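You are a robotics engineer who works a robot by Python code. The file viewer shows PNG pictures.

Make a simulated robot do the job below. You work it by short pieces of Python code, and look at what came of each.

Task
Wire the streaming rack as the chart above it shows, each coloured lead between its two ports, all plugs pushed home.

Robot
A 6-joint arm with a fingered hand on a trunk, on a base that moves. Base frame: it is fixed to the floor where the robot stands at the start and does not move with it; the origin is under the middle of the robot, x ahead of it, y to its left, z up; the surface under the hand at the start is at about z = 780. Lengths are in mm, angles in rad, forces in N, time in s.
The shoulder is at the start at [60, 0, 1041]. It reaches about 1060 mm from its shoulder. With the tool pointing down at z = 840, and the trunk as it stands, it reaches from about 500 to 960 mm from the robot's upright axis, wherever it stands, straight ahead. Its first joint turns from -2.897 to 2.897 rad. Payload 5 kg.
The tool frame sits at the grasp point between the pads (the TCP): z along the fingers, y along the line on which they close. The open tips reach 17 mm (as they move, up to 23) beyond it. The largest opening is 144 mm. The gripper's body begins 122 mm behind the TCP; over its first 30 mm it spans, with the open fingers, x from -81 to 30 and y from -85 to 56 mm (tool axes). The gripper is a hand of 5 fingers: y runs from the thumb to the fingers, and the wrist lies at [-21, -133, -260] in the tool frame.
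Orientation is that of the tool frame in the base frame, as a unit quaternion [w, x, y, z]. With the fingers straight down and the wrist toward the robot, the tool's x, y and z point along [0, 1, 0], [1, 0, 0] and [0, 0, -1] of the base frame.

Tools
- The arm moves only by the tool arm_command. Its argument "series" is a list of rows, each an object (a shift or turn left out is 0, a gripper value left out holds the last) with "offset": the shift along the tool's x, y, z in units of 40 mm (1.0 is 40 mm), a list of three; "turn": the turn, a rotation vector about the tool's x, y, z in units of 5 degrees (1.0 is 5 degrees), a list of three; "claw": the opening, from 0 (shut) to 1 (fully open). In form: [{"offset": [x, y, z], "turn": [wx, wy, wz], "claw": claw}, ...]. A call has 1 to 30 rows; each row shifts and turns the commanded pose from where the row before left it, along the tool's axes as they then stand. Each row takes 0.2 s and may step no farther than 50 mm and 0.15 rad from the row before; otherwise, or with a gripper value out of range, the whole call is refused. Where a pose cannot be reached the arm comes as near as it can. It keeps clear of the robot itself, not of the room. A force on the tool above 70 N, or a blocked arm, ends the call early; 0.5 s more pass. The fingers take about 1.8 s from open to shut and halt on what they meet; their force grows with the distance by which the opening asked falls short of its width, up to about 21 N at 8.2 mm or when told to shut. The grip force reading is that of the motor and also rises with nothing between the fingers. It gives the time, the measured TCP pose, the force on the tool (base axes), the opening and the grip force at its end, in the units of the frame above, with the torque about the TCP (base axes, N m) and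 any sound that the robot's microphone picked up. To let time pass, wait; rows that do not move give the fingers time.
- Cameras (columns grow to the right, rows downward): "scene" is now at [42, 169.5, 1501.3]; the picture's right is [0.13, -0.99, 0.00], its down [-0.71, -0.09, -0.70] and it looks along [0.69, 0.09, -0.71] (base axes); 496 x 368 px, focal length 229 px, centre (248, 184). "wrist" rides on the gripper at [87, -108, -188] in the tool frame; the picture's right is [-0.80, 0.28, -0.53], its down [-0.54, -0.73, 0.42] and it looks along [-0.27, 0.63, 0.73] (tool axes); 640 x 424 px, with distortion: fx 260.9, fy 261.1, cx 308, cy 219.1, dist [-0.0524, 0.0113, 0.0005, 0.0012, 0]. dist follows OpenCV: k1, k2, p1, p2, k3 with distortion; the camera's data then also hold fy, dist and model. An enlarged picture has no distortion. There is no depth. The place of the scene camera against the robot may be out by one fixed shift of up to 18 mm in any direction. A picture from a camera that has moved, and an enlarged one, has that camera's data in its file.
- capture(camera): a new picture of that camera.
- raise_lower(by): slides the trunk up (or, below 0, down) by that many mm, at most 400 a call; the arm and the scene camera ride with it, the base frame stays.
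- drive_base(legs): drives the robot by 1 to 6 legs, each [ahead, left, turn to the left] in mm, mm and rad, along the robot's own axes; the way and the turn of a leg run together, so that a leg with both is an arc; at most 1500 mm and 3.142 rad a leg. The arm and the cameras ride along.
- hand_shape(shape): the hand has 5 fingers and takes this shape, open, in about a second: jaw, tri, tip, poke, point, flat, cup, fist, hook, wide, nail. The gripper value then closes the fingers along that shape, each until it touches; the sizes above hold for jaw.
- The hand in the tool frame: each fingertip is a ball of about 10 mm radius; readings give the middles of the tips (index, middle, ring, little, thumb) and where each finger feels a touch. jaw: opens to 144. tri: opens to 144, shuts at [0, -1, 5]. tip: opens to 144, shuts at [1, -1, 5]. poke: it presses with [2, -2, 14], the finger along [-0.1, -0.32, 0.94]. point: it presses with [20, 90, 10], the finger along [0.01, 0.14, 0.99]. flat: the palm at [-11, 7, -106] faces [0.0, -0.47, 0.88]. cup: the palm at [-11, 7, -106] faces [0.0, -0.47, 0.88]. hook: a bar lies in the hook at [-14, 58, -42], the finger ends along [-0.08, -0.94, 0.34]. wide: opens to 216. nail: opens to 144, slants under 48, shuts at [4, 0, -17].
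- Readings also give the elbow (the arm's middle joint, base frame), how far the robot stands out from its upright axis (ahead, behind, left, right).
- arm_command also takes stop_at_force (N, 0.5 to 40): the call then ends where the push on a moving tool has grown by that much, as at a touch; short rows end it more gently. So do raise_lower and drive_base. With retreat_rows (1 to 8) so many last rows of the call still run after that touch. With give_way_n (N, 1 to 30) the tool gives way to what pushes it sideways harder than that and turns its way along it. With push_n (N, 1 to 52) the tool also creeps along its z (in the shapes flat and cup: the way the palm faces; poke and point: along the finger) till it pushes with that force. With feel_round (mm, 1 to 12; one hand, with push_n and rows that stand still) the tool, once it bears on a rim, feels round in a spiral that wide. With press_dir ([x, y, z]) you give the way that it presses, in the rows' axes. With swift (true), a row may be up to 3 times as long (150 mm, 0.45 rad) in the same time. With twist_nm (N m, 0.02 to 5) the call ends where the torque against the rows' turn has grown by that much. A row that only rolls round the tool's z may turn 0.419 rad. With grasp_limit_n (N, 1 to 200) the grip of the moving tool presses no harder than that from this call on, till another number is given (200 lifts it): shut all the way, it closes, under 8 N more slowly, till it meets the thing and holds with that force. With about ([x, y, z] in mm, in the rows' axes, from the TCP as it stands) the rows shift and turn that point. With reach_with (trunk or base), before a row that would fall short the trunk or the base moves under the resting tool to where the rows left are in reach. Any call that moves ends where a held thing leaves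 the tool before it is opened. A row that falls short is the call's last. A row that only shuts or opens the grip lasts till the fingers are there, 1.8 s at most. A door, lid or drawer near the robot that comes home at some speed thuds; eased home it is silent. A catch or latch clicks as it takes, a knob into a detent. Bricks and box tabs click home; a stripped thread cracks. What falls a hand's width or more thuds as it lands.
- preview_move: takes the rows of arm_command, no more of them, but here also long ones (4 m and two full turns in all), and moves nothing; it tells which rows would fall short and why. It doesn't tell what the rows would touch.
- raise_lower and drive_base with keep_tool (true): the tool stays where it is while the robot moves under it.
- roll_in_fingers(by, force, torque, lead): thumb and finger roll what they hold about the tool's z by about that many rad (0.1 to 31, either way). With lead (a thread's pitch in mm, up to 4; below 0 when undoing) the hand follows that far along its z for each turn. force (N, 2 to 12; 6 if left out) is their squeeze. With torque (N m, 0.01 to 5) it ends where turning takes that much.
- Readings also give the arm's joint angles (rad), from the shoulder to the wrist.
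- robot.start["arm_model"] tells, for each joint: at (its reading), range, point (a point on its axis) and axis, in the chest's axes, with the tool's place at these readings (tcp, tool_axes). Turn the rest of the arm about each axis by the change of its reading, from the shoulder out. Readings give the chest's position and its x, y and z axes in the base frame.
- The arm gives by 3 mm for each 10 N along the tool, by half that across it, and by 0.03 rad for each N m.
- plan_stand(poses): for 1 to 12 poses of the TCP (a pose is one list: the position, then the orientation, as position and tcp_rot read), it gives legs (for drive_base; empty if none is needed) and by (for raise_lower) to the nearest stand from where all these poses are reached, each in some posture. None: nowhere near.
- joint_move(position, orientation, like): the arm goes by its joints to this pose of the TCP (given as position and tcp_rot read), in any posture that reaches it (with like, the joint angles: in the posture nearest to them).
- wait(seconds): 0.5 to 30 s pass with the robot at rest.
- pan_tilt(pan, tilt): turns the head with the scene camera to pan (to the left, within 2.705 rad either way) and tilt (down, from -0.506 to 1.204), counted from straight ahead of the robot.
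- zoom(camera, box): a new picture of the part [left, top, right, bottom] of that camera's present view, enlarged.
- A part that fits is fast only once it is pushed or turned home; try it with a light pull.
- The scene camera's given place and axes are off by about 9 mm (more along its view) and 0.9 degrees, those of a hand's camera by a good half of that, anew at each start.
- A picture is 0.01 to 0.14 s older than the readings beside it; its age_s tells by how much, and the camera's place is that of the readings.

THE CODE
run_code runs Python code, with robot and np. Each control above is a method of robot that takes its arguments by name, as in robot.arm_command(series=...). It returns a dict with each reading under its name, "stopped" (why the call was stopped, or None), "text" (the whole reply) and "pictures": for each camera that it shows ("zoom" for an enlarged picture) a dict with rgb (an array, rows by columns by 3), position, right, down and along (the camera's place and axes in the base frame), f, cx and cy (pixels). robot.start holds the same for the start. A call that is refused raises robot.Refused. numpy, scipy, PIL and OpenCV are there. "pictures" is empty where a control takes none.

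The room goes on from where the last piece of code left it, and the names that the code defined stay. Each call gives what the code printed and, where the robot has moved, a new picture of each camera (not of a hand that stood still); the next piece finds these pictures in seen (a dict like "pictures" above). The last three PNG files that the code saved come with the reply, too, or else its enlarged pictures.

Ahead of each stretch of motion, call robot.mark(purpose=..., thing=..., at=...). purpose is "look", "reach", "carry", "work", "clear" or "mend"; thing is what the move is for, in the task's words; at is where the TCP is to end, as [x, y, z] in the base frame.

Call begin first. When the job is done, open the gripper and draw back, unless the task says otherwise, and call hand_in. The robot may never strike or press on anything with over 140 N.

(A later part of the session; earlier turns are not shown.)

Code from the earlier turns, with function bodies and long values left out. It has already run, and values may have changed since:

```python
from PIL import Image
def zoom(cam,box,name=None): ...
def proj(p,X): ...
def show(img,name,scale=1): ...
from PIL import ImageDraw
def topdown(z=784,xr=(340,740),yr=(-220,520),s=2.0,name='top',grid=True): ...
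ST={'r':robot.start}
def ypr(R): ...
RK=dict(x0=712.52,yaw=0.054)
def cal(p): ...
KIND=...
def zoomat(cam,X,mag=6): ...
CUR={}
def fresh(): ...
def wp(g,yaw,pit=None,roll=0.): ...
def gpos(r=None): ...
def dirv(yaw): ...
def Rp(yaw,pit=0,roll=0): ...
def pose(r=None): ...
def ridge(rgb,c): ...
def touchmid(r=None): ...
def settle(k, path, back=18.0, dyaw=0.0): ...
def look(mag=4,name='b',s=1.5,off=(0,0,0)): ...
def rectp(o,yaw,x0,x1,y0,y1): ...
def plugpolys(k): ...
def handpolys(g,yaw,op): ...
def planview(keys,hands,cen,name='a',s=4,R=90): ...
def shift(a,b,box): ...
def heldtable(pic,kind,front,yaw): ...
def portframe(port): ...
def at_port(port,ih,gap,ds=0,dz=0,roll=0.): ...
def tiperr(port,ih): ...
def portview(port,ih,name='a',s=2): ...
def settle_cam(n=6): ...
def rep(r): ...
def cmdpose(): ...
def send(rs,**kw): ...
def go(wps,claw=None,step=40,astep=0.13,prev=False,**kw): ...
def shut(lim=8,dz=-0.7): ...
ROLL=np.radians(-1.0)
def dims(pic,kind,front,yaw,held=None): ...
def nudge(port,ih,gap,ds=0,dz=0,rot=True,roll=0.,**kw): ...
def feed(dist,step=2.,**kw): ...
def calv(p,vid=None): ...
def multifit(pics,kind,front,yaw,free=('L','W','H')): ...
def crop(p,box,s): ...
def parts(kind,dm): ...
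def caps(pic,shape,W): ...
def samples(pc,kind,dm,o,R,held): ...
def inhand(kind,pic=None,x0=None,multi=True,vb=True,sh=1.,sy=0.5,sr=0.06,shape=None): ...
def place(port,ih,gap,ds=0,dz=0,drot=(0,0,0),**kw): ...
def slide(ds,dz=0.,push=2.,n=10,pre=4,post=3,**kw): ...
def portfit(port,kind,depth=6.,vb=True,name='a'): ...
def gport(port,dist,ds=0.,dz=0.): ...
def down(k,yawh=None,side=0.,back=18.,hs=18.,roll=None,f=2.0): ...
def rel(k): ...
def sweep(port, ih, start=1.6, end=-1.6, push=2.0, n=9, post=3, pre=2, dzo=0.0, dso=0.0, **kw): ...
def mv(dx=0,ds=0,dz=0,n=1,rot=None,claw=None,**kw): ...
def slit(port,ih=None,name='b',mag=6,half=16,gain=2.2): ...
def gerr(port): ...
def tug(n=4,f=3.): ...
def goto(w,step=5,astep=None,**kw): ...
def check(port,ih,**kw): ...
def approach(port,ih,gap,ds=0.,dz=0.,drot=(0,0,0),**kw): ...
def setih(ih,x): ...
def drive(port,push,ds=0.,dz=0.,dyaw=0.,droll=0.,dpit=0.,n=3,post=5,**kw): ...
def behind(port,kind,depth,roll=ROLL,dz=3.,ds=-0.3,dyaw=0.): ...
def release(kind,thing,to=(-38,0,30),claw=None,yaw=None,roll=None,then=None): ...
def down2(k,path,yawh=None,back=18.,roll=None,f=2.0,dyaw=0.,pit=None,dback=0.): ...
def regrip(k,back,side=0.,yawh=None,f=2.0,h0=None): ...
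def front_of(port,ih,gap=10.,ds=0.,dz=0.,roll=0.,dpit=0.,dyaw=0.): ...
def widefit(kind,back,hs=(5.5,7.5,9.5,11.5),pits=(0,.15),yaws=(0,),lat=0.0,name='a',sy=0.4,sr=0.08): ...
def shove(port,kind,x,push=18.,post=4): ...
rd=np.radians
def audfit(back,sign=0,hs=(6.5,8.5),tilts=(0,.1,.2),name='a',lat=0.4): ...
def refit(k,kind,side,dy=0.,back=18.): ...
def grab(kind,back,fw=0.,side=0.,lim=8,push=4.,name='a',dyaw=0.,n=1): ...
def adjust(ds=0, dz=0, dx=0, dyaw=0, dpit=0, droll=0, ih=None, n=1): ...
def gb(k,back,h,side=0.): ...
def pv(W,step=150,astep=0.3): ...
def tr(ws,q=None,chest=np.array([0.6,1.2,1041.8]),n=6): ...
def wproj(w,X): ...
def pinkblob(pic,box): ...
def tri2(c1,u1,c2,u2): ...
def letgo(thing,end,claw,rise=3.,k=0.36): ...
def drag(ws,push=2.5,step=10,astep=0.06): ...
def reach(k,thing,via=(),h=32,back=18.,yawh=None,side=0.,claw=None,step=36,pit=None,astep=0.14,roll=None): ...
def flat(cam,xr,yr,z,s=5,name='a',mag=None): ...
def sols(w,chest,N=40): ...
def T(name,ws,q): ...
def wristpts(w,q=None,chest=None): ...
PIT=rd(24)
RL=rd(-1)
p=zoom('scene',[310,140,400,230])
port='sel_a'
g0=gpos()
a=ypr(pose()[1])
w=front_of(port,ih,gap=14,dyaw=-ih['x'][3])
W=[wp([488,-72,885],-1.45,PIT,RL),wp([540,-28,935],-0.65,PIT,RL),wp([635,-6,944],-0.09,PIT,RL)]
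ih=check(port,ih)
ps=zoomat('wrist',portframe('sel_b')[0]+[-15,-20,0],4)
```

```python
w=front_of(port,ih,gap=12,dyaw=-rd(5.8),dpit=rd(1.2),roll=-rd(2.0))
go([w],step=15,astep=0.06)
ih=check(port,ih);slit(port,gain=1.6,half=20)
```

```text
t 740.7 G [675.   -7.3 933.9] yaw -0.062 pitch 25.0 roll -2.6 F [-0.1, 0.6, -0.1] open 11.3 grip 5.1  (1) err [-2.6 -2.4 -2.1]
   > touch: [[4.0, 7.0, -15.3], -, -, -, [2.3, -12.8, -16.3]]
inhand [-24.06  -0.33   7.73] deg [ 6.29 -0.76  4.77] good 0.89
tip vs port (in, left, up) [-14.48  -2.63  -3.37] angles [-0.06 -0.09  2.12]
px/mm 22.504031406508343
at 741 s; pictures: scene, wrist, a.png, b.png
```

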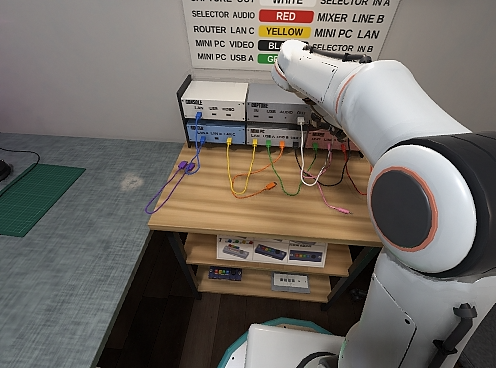

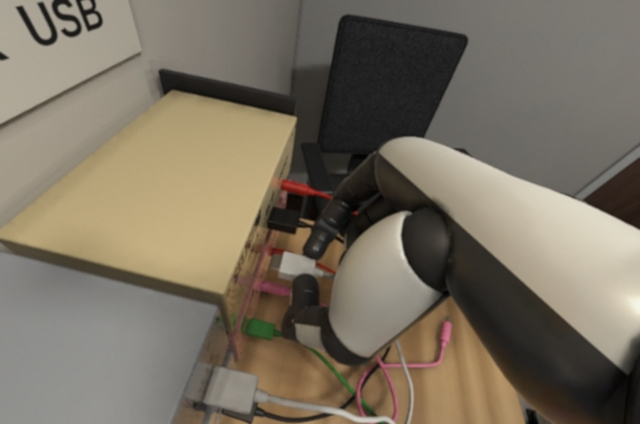

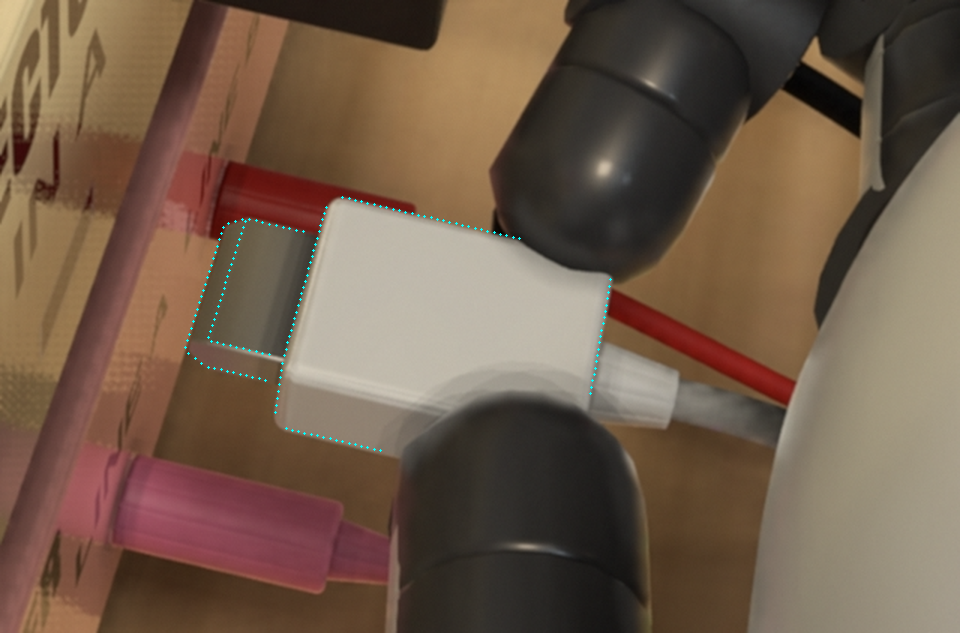

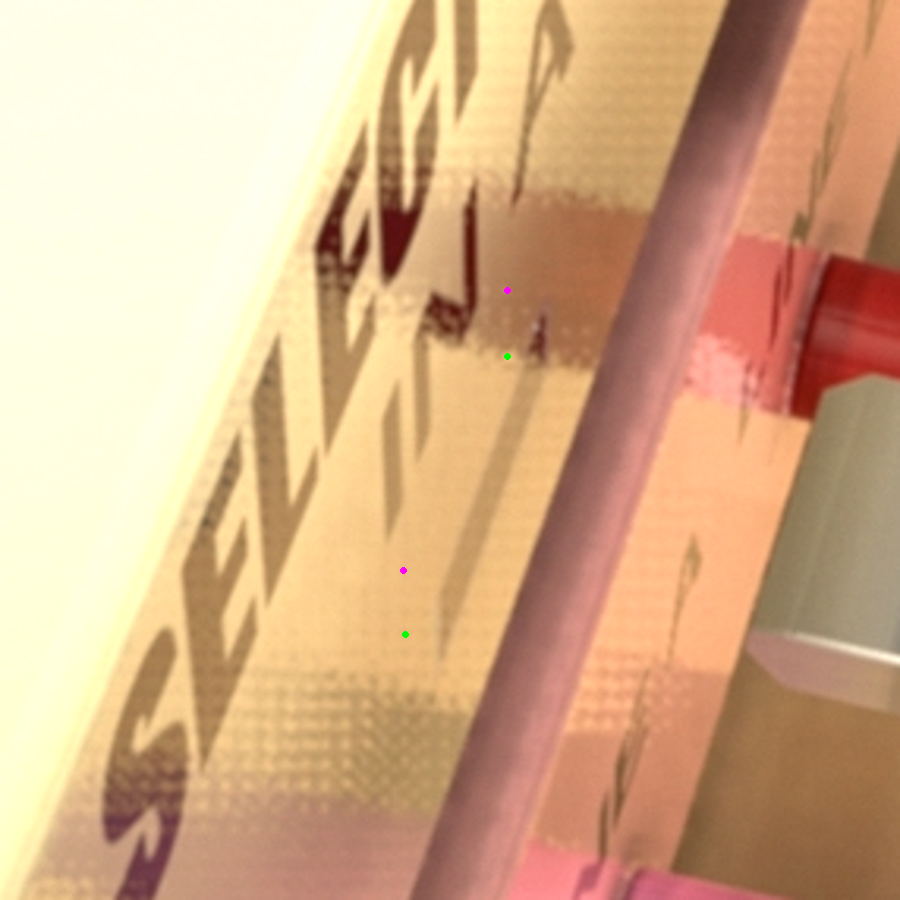

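```python
adjust(dx=10.0,ds=1.9,dz=1.3,droll=-rd(1.2),ih=ih,n=3)
ih=check(port,ih);slit(port,gain=1.6,half=16)
```

```text
t 741.8 G [687.5  -5.2 937.3] yaw -0.062 pitch 25.1 roll -4.0 F [0.4, -0.4, -0.2] open 11.4 grip 5.4  (1) err [ 0.  -2.9 -0.2]
   > touch: [[3.7, 6.9, -14.7], -, -, -, [2.8, -13.4, -16.1]]
inhand [-24.11  -0.14   7.96] deg [ 5.71 -1.02  5.31] good 0.90
tip vs port (in, left, up) [-1.87 -1.71 -0.42] angles [-0.63 -0.37  1.23]
px/mm 28.23312972486875
at 742 s; pictures: scene, wrist, a.png, b.png
```

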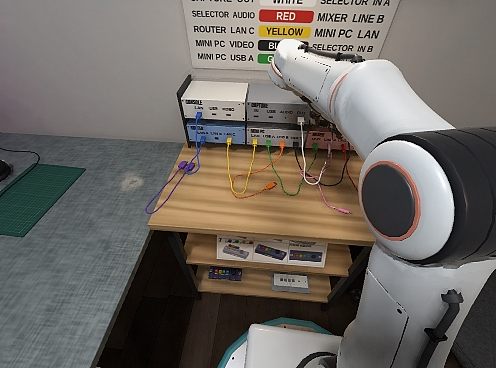

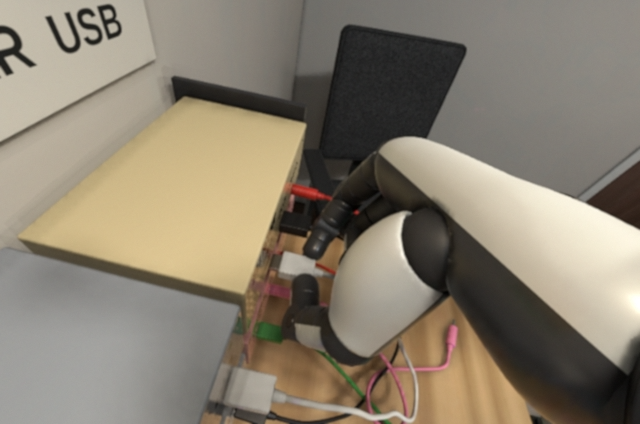

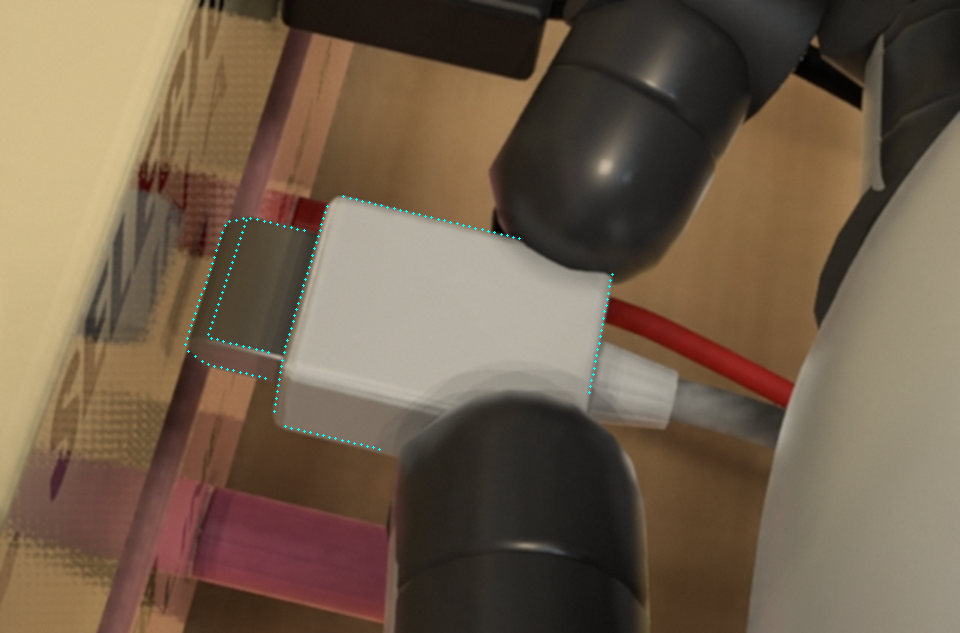

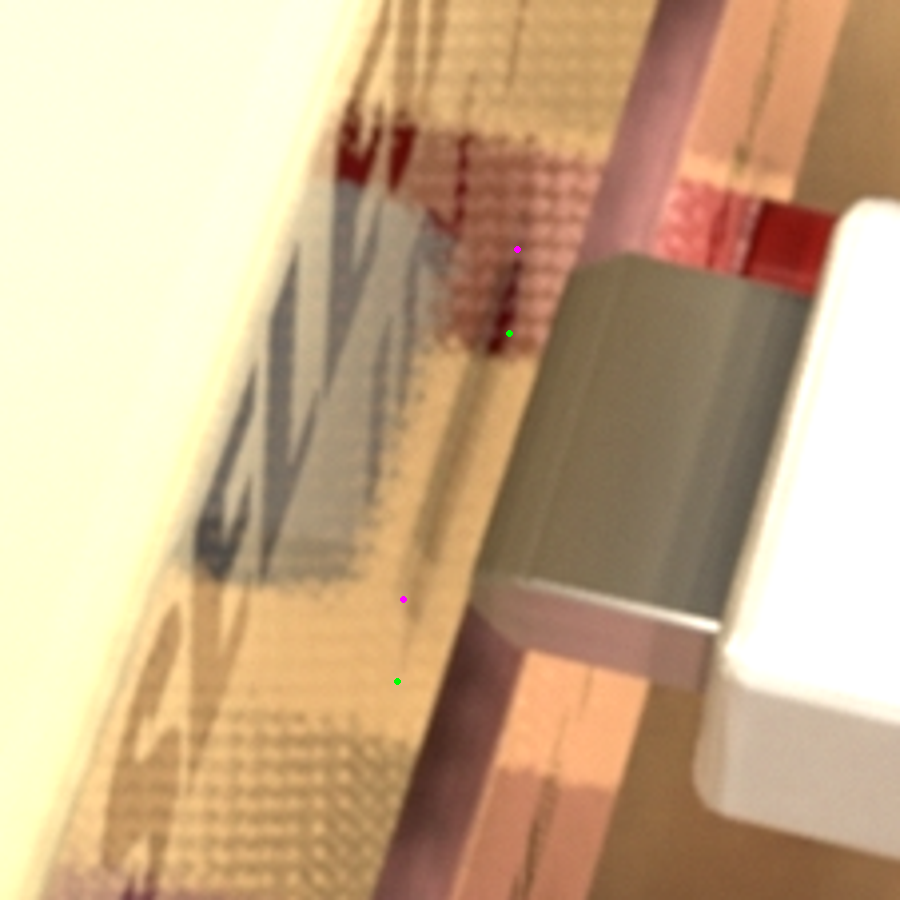

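```python
robot.mark(purpose='work',thing='white plug into selector IN A',at=[float(x) for x in pose()[0]+dirv(RK['yaw'])*11])
r=drive(port,4,ds=0.7,dz=-0.1,post=7)
tiperr(port,ih);x=portfit(port,'hdmi',3.)
```

```text
t 744.3 G [691.3  -3.5 936.9] yaw -0.063 pitch 25.1 roll -3.9 F [-2.0, -0.7, -0.3] open 11.2 grip 5.1  (1) err 
   > mean force: [-1.69, -0.01, -0.15]
   > touch: [[4.1, 6.1, -16.0], -, -, -, [3.2, -12.5, -17.1]]
tip vs port (in, left, up) [ 2.07 -0.26 -0.79] angles [-0.67 -0.31  1.36]
in port: depth 1.4 of 9.3, left 0.8 up 0.1 deg [-0.36 -0.06  0.36] good 1.00
at 744 s; pictures: scene, wrist, a.png
```

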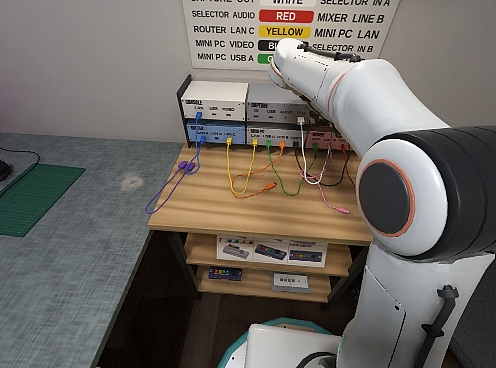

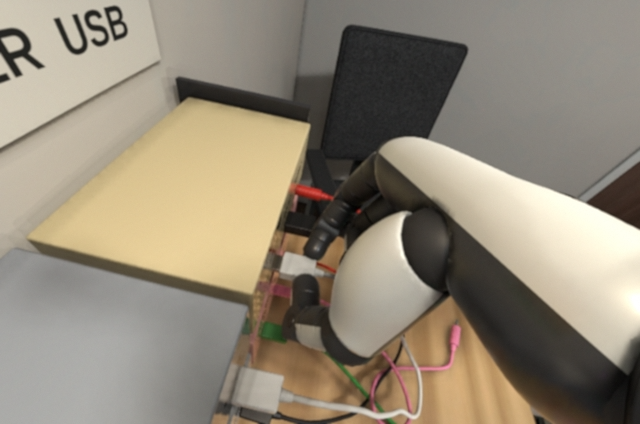

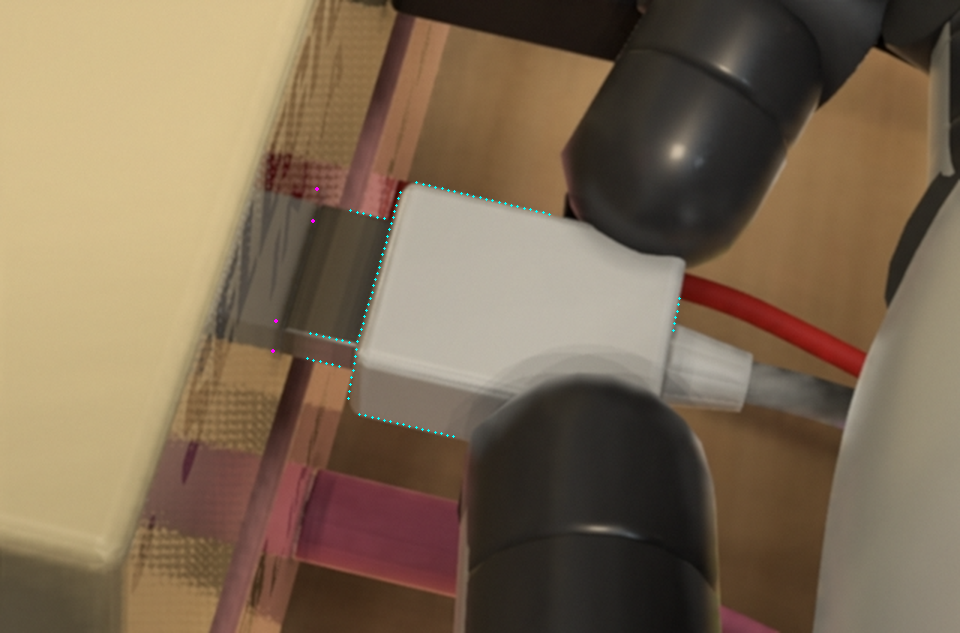

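```python
r=drive(port,10,n=1,post=6,grasp_limit_n=16)
x=portfit(port,'hdmi',6.)
```

```text
t 746.0 G [694.   -4.5 936.6] yaw -0.065 pitch 25.2 roll -3.6 F [-9.9, 0.3, 0.7] open 11.9 grip 16.0  (1) err 
   > mean force: [-6.03, -0.7, 0.54]
   > touch: [[5.1, 7.8, -14.9], -, -, -, [1.3, -11.7, -14.6]]
in port: depth 3.2 of 9.3, left 0.4 up 0.0 deg [ 1.14 -1.95  0.09] good 1.00
at 746 s; pictures: scene, wrist, a.png
```

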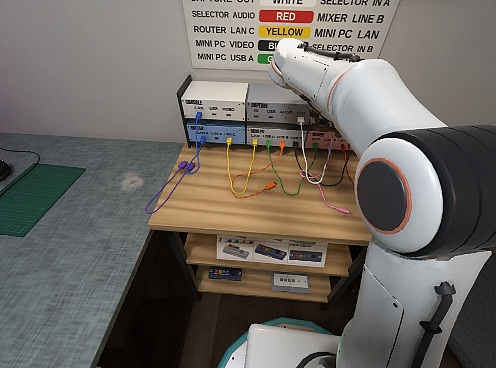

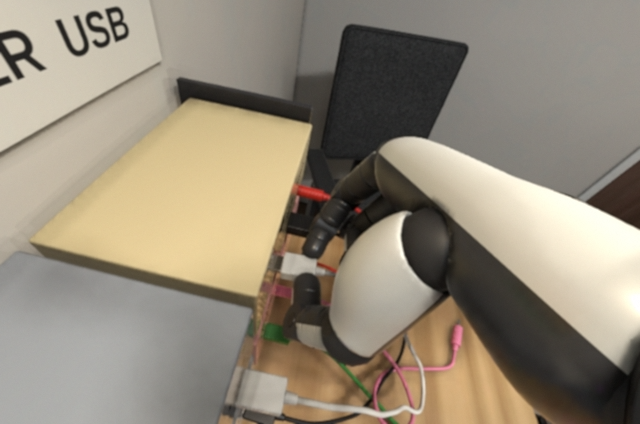

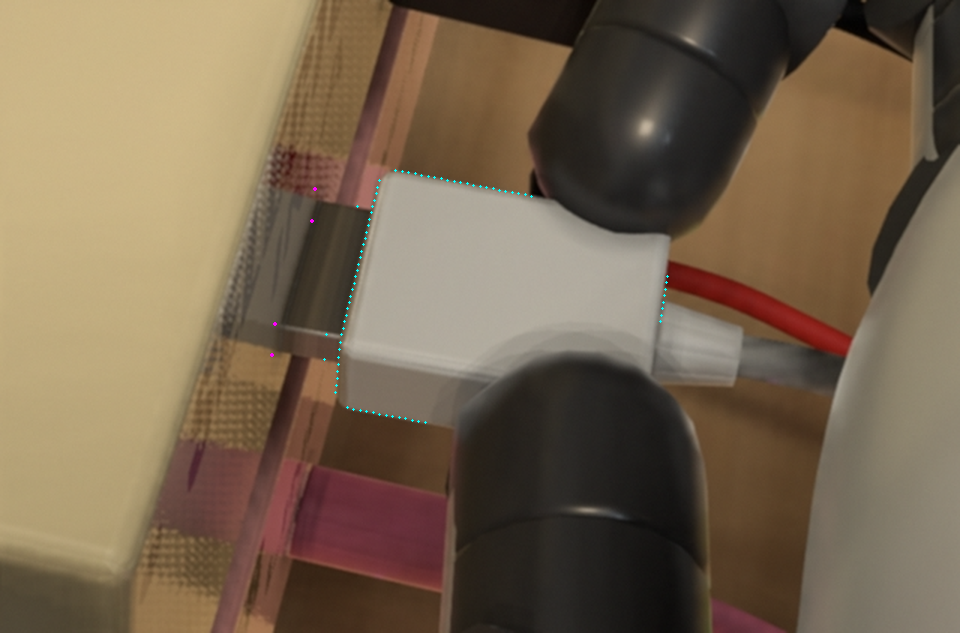

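```python
r=drive(port,17,ds=0.7,dz=-1.1,n=2,post=7,grasp_limit_n=200)
x=portfit(port,'hdmi',8.)
```

```text
t 748.2 G [697.   -3.1 937.6] yaw -0.066 pitch 25.3 roll -3.6 F [-17.5, -2.8, 3.3] open 11.7 grip 20.7  (1) err 
   > mean force: [-14.53, -2.04, 1.83]
   > touch: [[4.8, 7.8, -13.7], -, -, -, [-1.1, -10.8, -14.1]]
in port: depth 4.5 of 9.3, left 0.7 up -0.1 deg [ 1.01 -2.4   0.19] good 0.99
at 748 s; pictures: scene, wrist, a.png
```

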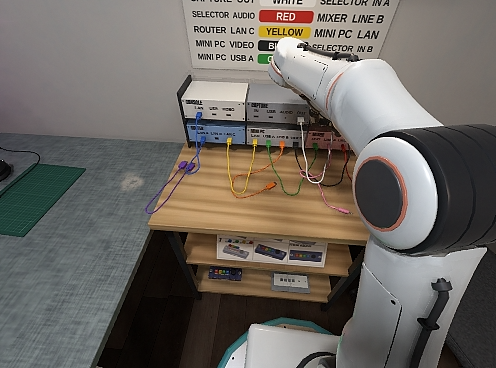

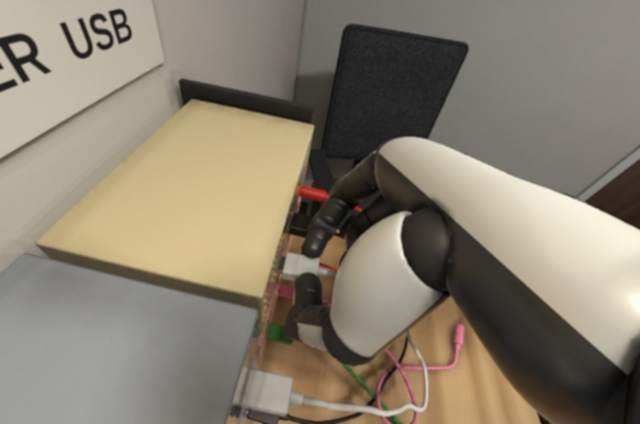

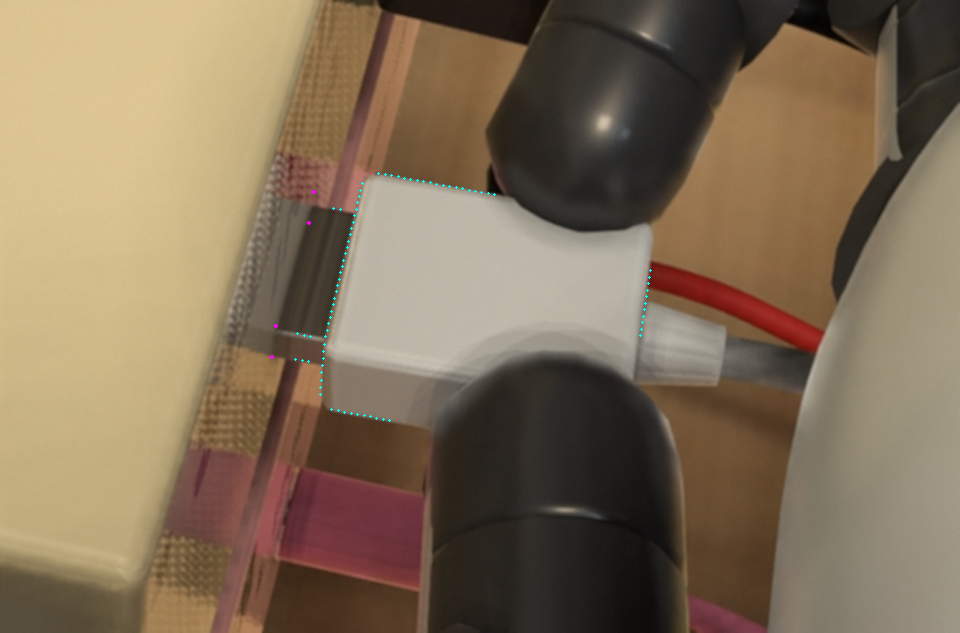

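```python
r=drive(port,18,ds=0.4,dz=-1.5,n=3,post=3)
x=portfit(port,'hdmi',7.)
```

```text
t 749.6 G [699.6  -3.7 937.6] yaw -0.070 pitch 25.6 roll -3.8 F [-13.0, -3.4, 4.0] open 11.6 grip 21.2  (1) err 
   > mean force: [-15.47, -2.95, 3.94]
   > touch: [[4.5, 7.8, -13.9], -, -, -, [-1.3, -11.3, -12.7]]
in port: depth 5.9 of 9.3, left -0.3 up 0.2 deg [ 0.73 -1.82 -0.06] good 1.00
at 750 s; pictures: scene, wrist, a.png
```

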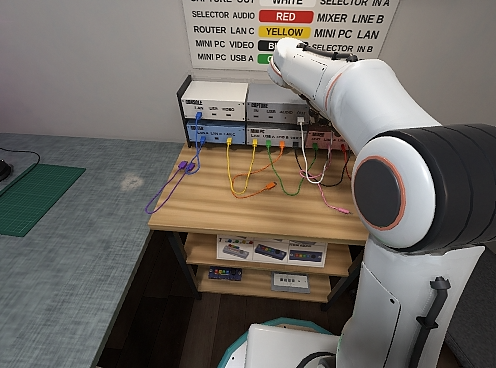

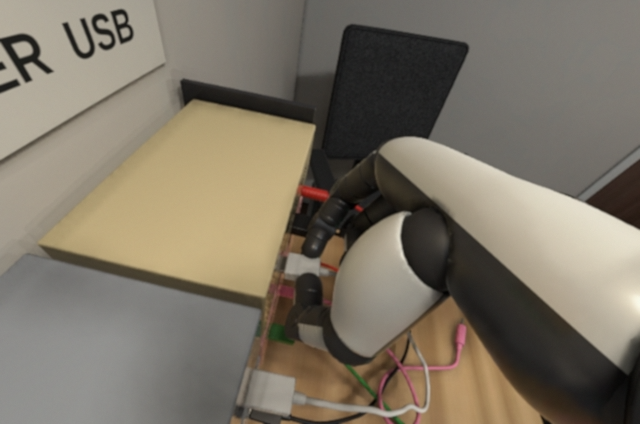

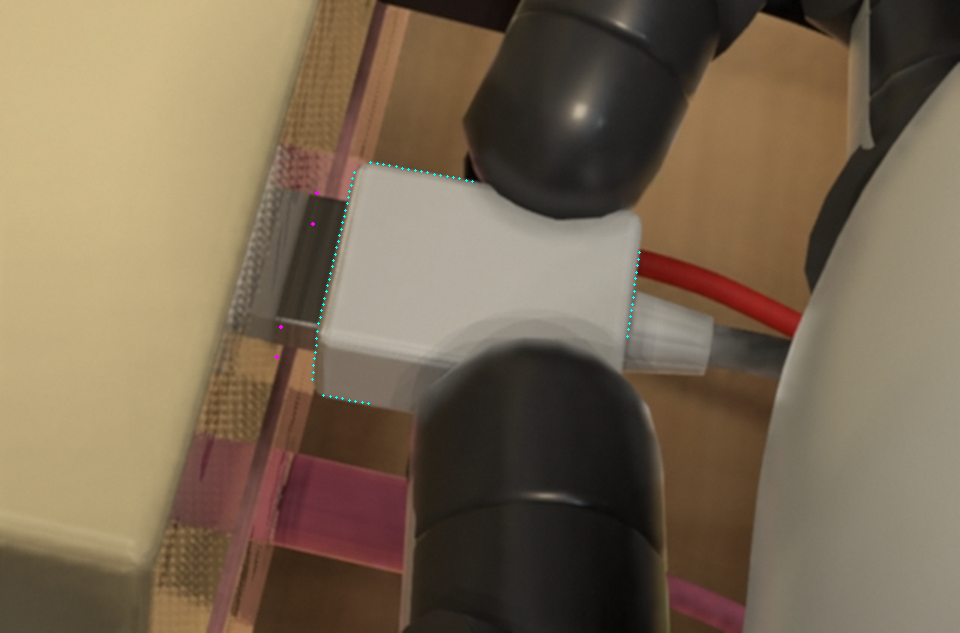

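```python
r=drive(port,18,ds=0.0,dz=-0.5,n=1,post=5)
x=portfit(port,'hdmi',8.5)
```

```text
t 751.0 G [700.1  -4.3 936.5] yaw -0.069 pitch 25.5 roll -3.8 F [-16.1, -1.6, 4.2] open 11.6 grip 21.2  (1) err 
   > mean force: [-15.93, -2.98, 4.18]
   > touch: [[3.3, 7.9, -14.7], -, -, -, [-2.2, -10.5, -14.1]]
in port: depth 5.8 of 9.3, left -0.4 up -0.2 deg [ 1.42 -0.83 -0.06] good 1.00
at 751 s; pictures: scene, wrist, a.png
```

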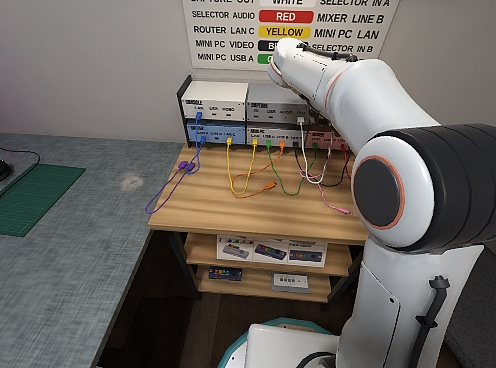

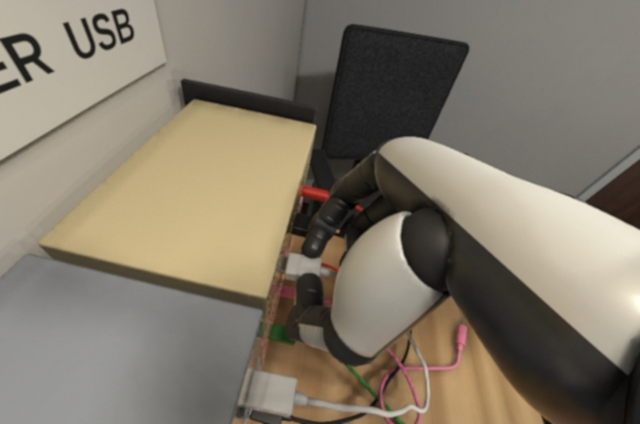

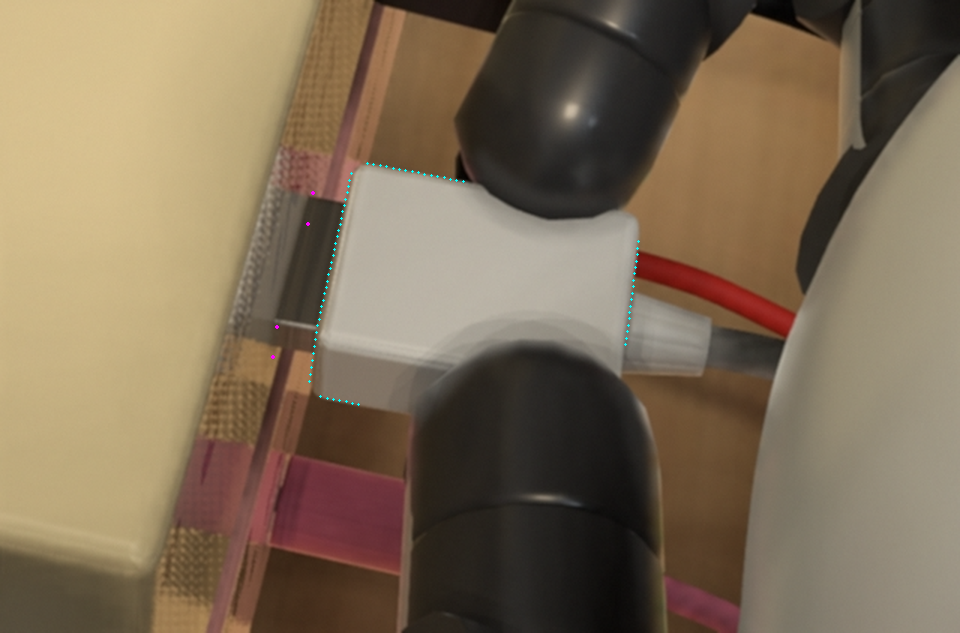

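```python
print(ST['r']['torque'],ST['r']['contact_force'])
p=zoom('wrist',[230,270,390,400]);show(p['rgb'],'a',1.5)
p=zoom('wrist',[260,170,380,270]);show(p['rgb'],'b',1.6)
p=zoom('scene',[280,100,362,160]);show(p['rgb'],'c',2.2)
```

```text
[0.07, -0.24, -0.12] [-16.1, -1.6, 4.2]
at 751 s; pictures: a.png, b.png, c.png
```

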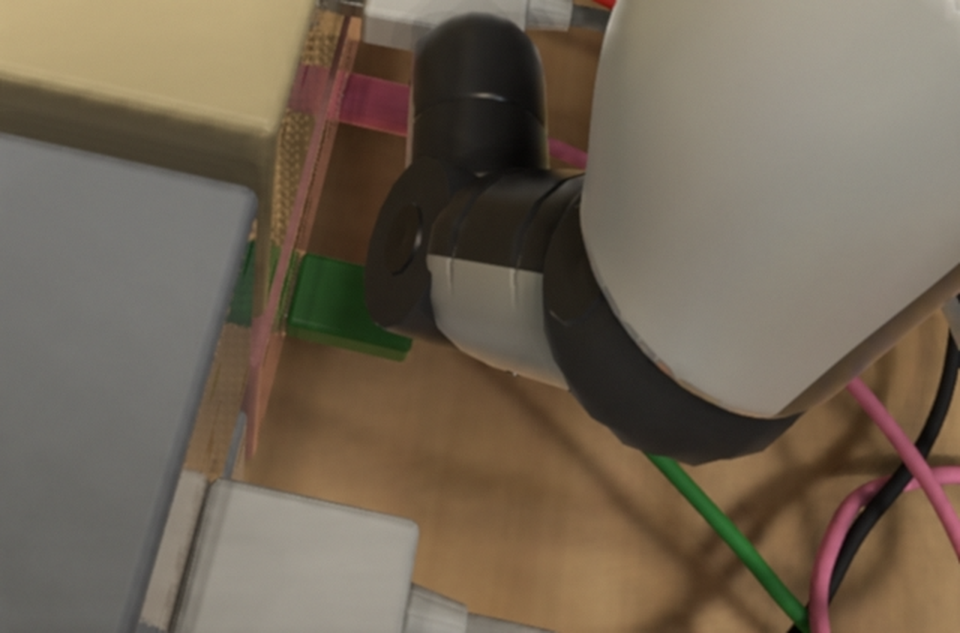

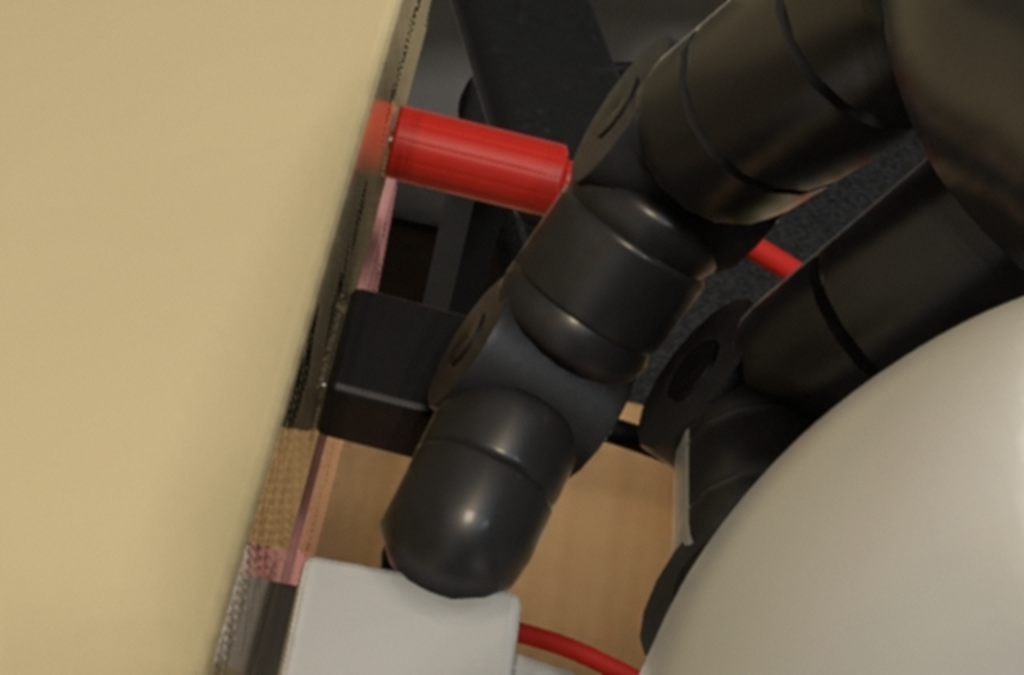

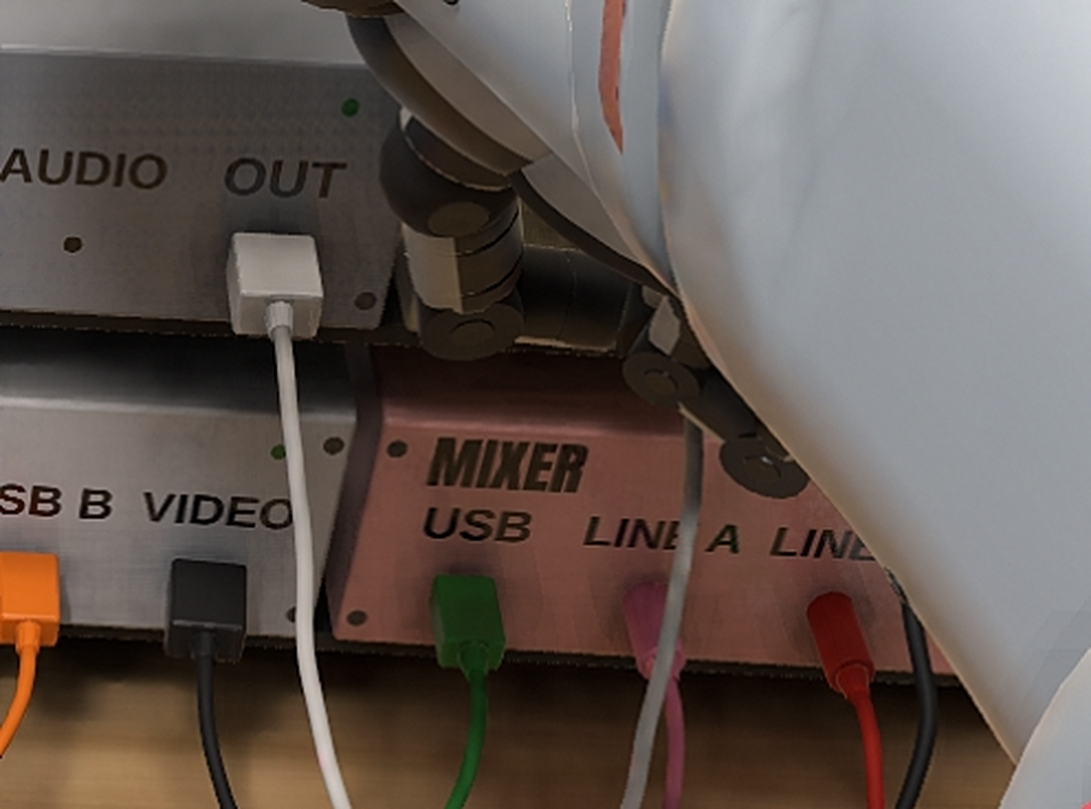

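```python
r=drive(port,18,ds=1.6,dz=0.0,n=3,post=3)
print(ST['r']['torque']);x=portfit(port,'hdmi',8.5)
```

```text
t 752.6 G [701.9  -2.6 937.1] yaw -0.069 pitch 25.6 roll -3.7 F [-16.0, -4.3, 3.6] open 11.5 grip 21.1  (1) err 
   > mean force: [-16.39, -4.56, 3.87]
   > touch: [[5.2, 8.0, -13.6], -, -, -, [-1.9, -11.1, -12.5]]
[0.06, -0.22, -0.07]
in port: depth 8.0 of 9.3, left 0.1 up 0.1 deg [ 0.38  1.18 -0.11] good 1.00
at 753 s; pictures: scene, wrist, a.png
```

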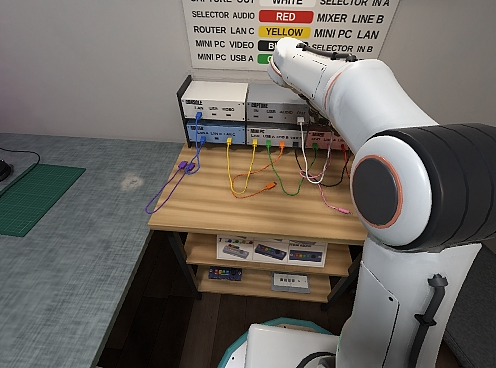

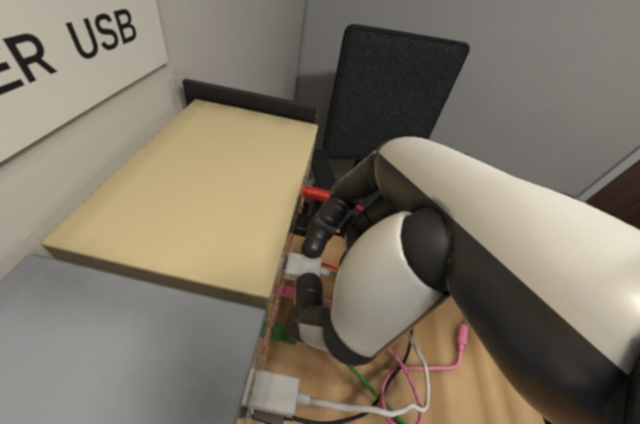

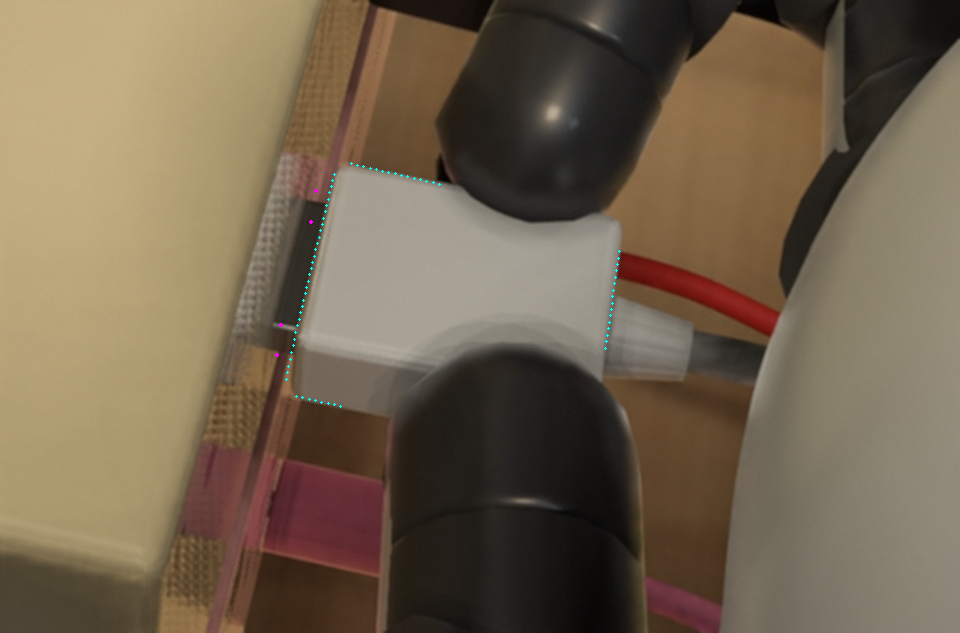

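```python
r=drive(port,19,ds=0.2,dz=0.3,n=1,post=6)
print(ST['r']['torque']);x=portfit(port,'hdmi',9.)
```

```text
t 754.1 G [703.7  -1.7 936.9] yaw -0.069 pitch 25.5 roll -3.8 F [-18.4, -5.0, 2.3] open 11.1 grip 21.1  (1) err 
   > mean force: [-16.05, -4.9, 3.56]
   > touch: [[4.4, 8.3, -13.8], -, -, -, [-1.3, -10.5, -14.1]]
   > heard: snap
[0.07, -0.23, -0.06]
in port: depth 9.9 of 9.3, left 1.0 up 0.2 deg [-0.55 -0.14 -0.12] good 1.00
at 754 s; pictures: scene, wrist, a.png
```

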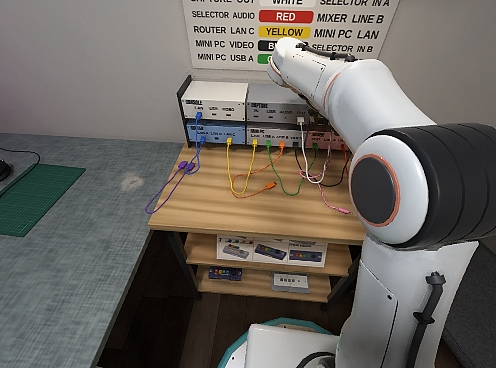

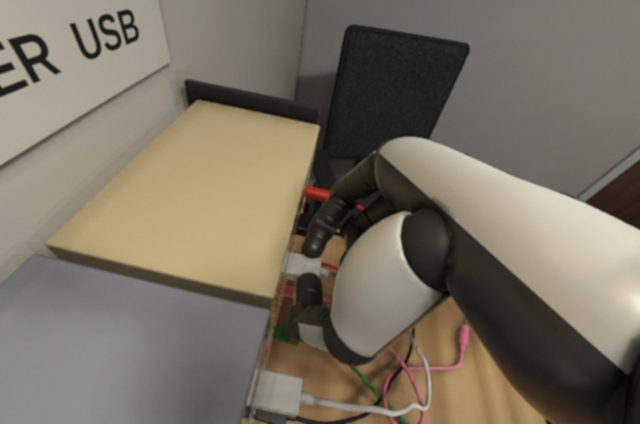

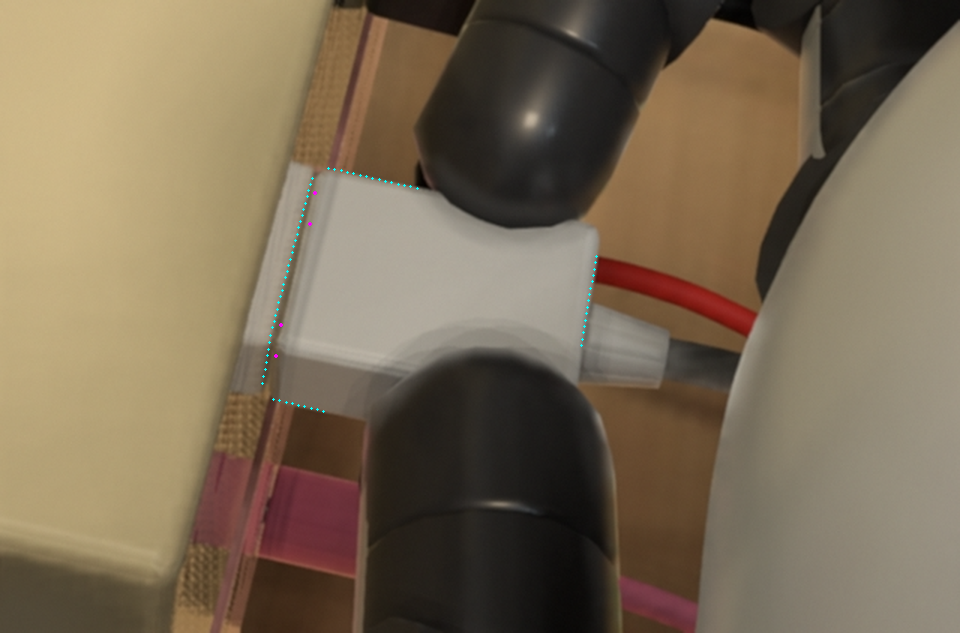

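```python
def gaps(ports,name='a',half=9,gain=1.5):
    ims=[]
    for pt in ports:
        o,R=portframe(pt)
        try: pic=zoomat('wrist',o-R[:,0]*2,6)
        except Exception as e: print(pt,e);continue
        pc=cal(pic);c=proj(pc,o-R[:,0]*2)[0];s=pc['f']/((o-pc['position'])@pc['along']);h=int((half+ (5 if KIND[pt]!='aud' else 0))*s)
        im=Image.fromarray(np.clip(pic['rgb'].astype(float)*gain,0,255).astype(np.uint8)).crop((int(c[0]-h),int(c[1]-h),int(c[0]+h),int(c[1]+h))).resize((400,400),Image.BICUBIC)
        d=ImageDraw.Draw(im);d.text((4,4),'%s %.0f px/mm cam %.0f'%(pt,200*s/h,-(R.T@(pc['position']-o))[0]),fill=(0,255,255));ims.append(im)
    W=Image.new('RGB',(400*min(3,len(ims)),400*((len(ims)+2)//3)))
    for i,im in enumerate(ims): W.paste(im,(400*(i%3),400*(i//3)))
    W.save(name+'.png')
gaps(['sel_aud','sel_b','mx_b','mx_a','cap_out','sel_a'])
```

```text
at 754 s; pictures: a.png
```

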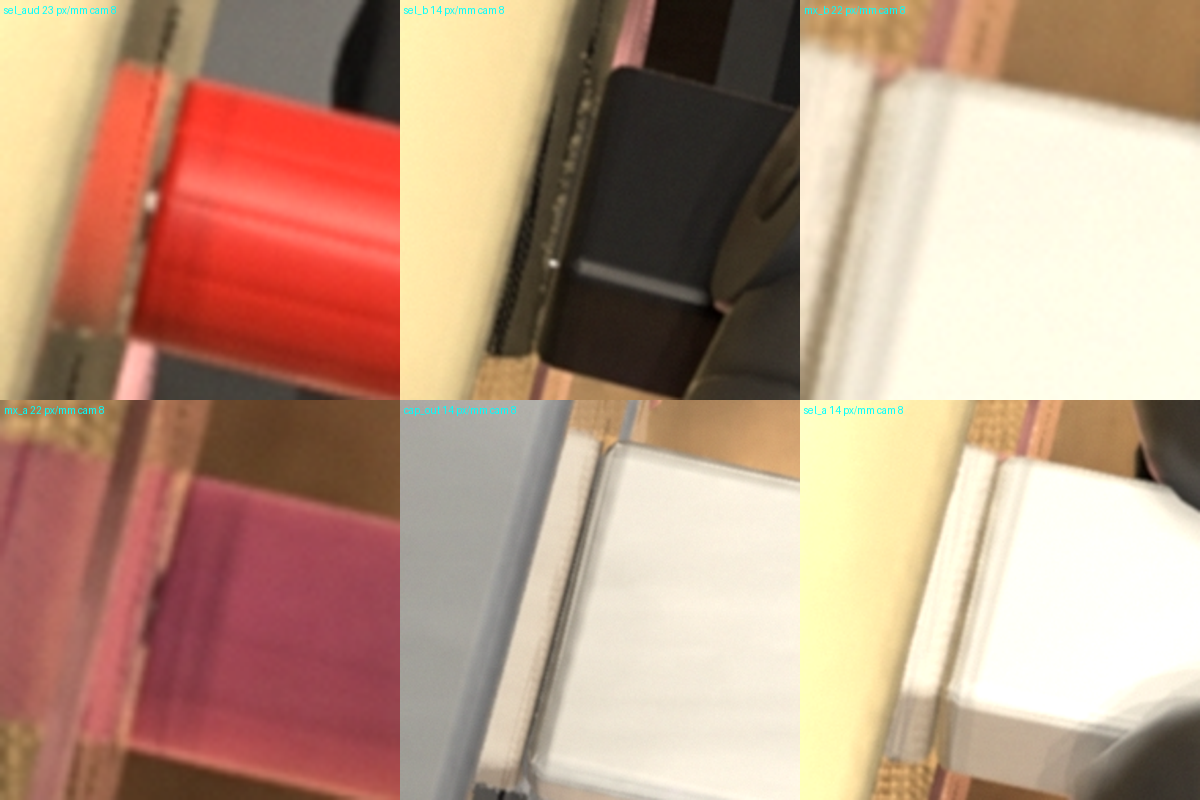

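```python
g0,a=letgo('white plug',[655,-10,975],25,rise=5.)
Rr=Rp(RK['yaw']);PIT=rd(24)
go([wp(g0+Rr@[-4,0,14],a[0],a[1],a[2]),wp(g0+Rr@[-40,-4,36],-0.1,PIT,ROLL)],step=16,claw=25)
robot.mark(purpose='reach',thing='pink lead, free end',at=[472.,-50.,775.])
go([wp([560,-20,965],-0.5,PIT,ROLL),wp([480,-40,900],-1.15,PIT,ROLL)],step=30,claw=22.5)
fresh();show(CUR['wrist']['rgb'],'b',1.6);topdown(xr=(340,740),yr=(-260,240),s=2.2,name='a')
p=zoomat('scene',[570,30,830],5);show(p['rgb'],'c',2)
```

```text
t 756.0 G [702.3  -0.7 938.4] yaw -0.063 pitch 25.1 roll -4.0 F [0.8, 0.1, -0.9] open 26.2 grip 0.1  (1) err [ 4.7  1.3 -3.5]
t 757.4 G [664.2  -7.  974.7] yaw -0.093 pitch 24.3 roll -1.0 F [-0.5, 0.2, 0.2] open 26.2 grip 0.0  (1) err [ 1.8 -0.3  0.3]
t 759.9 G [479.2 -42.5 901. ] yaw -1.143 pitch 23.8 roll -1.0 F [0.0, 0.1, 0.0] open 22.6 grip 0.1  (1) err [-0.8 -2.5  1. ]
at 760 s; pictures: scene, wrist, b.png, a.png, c.png
```

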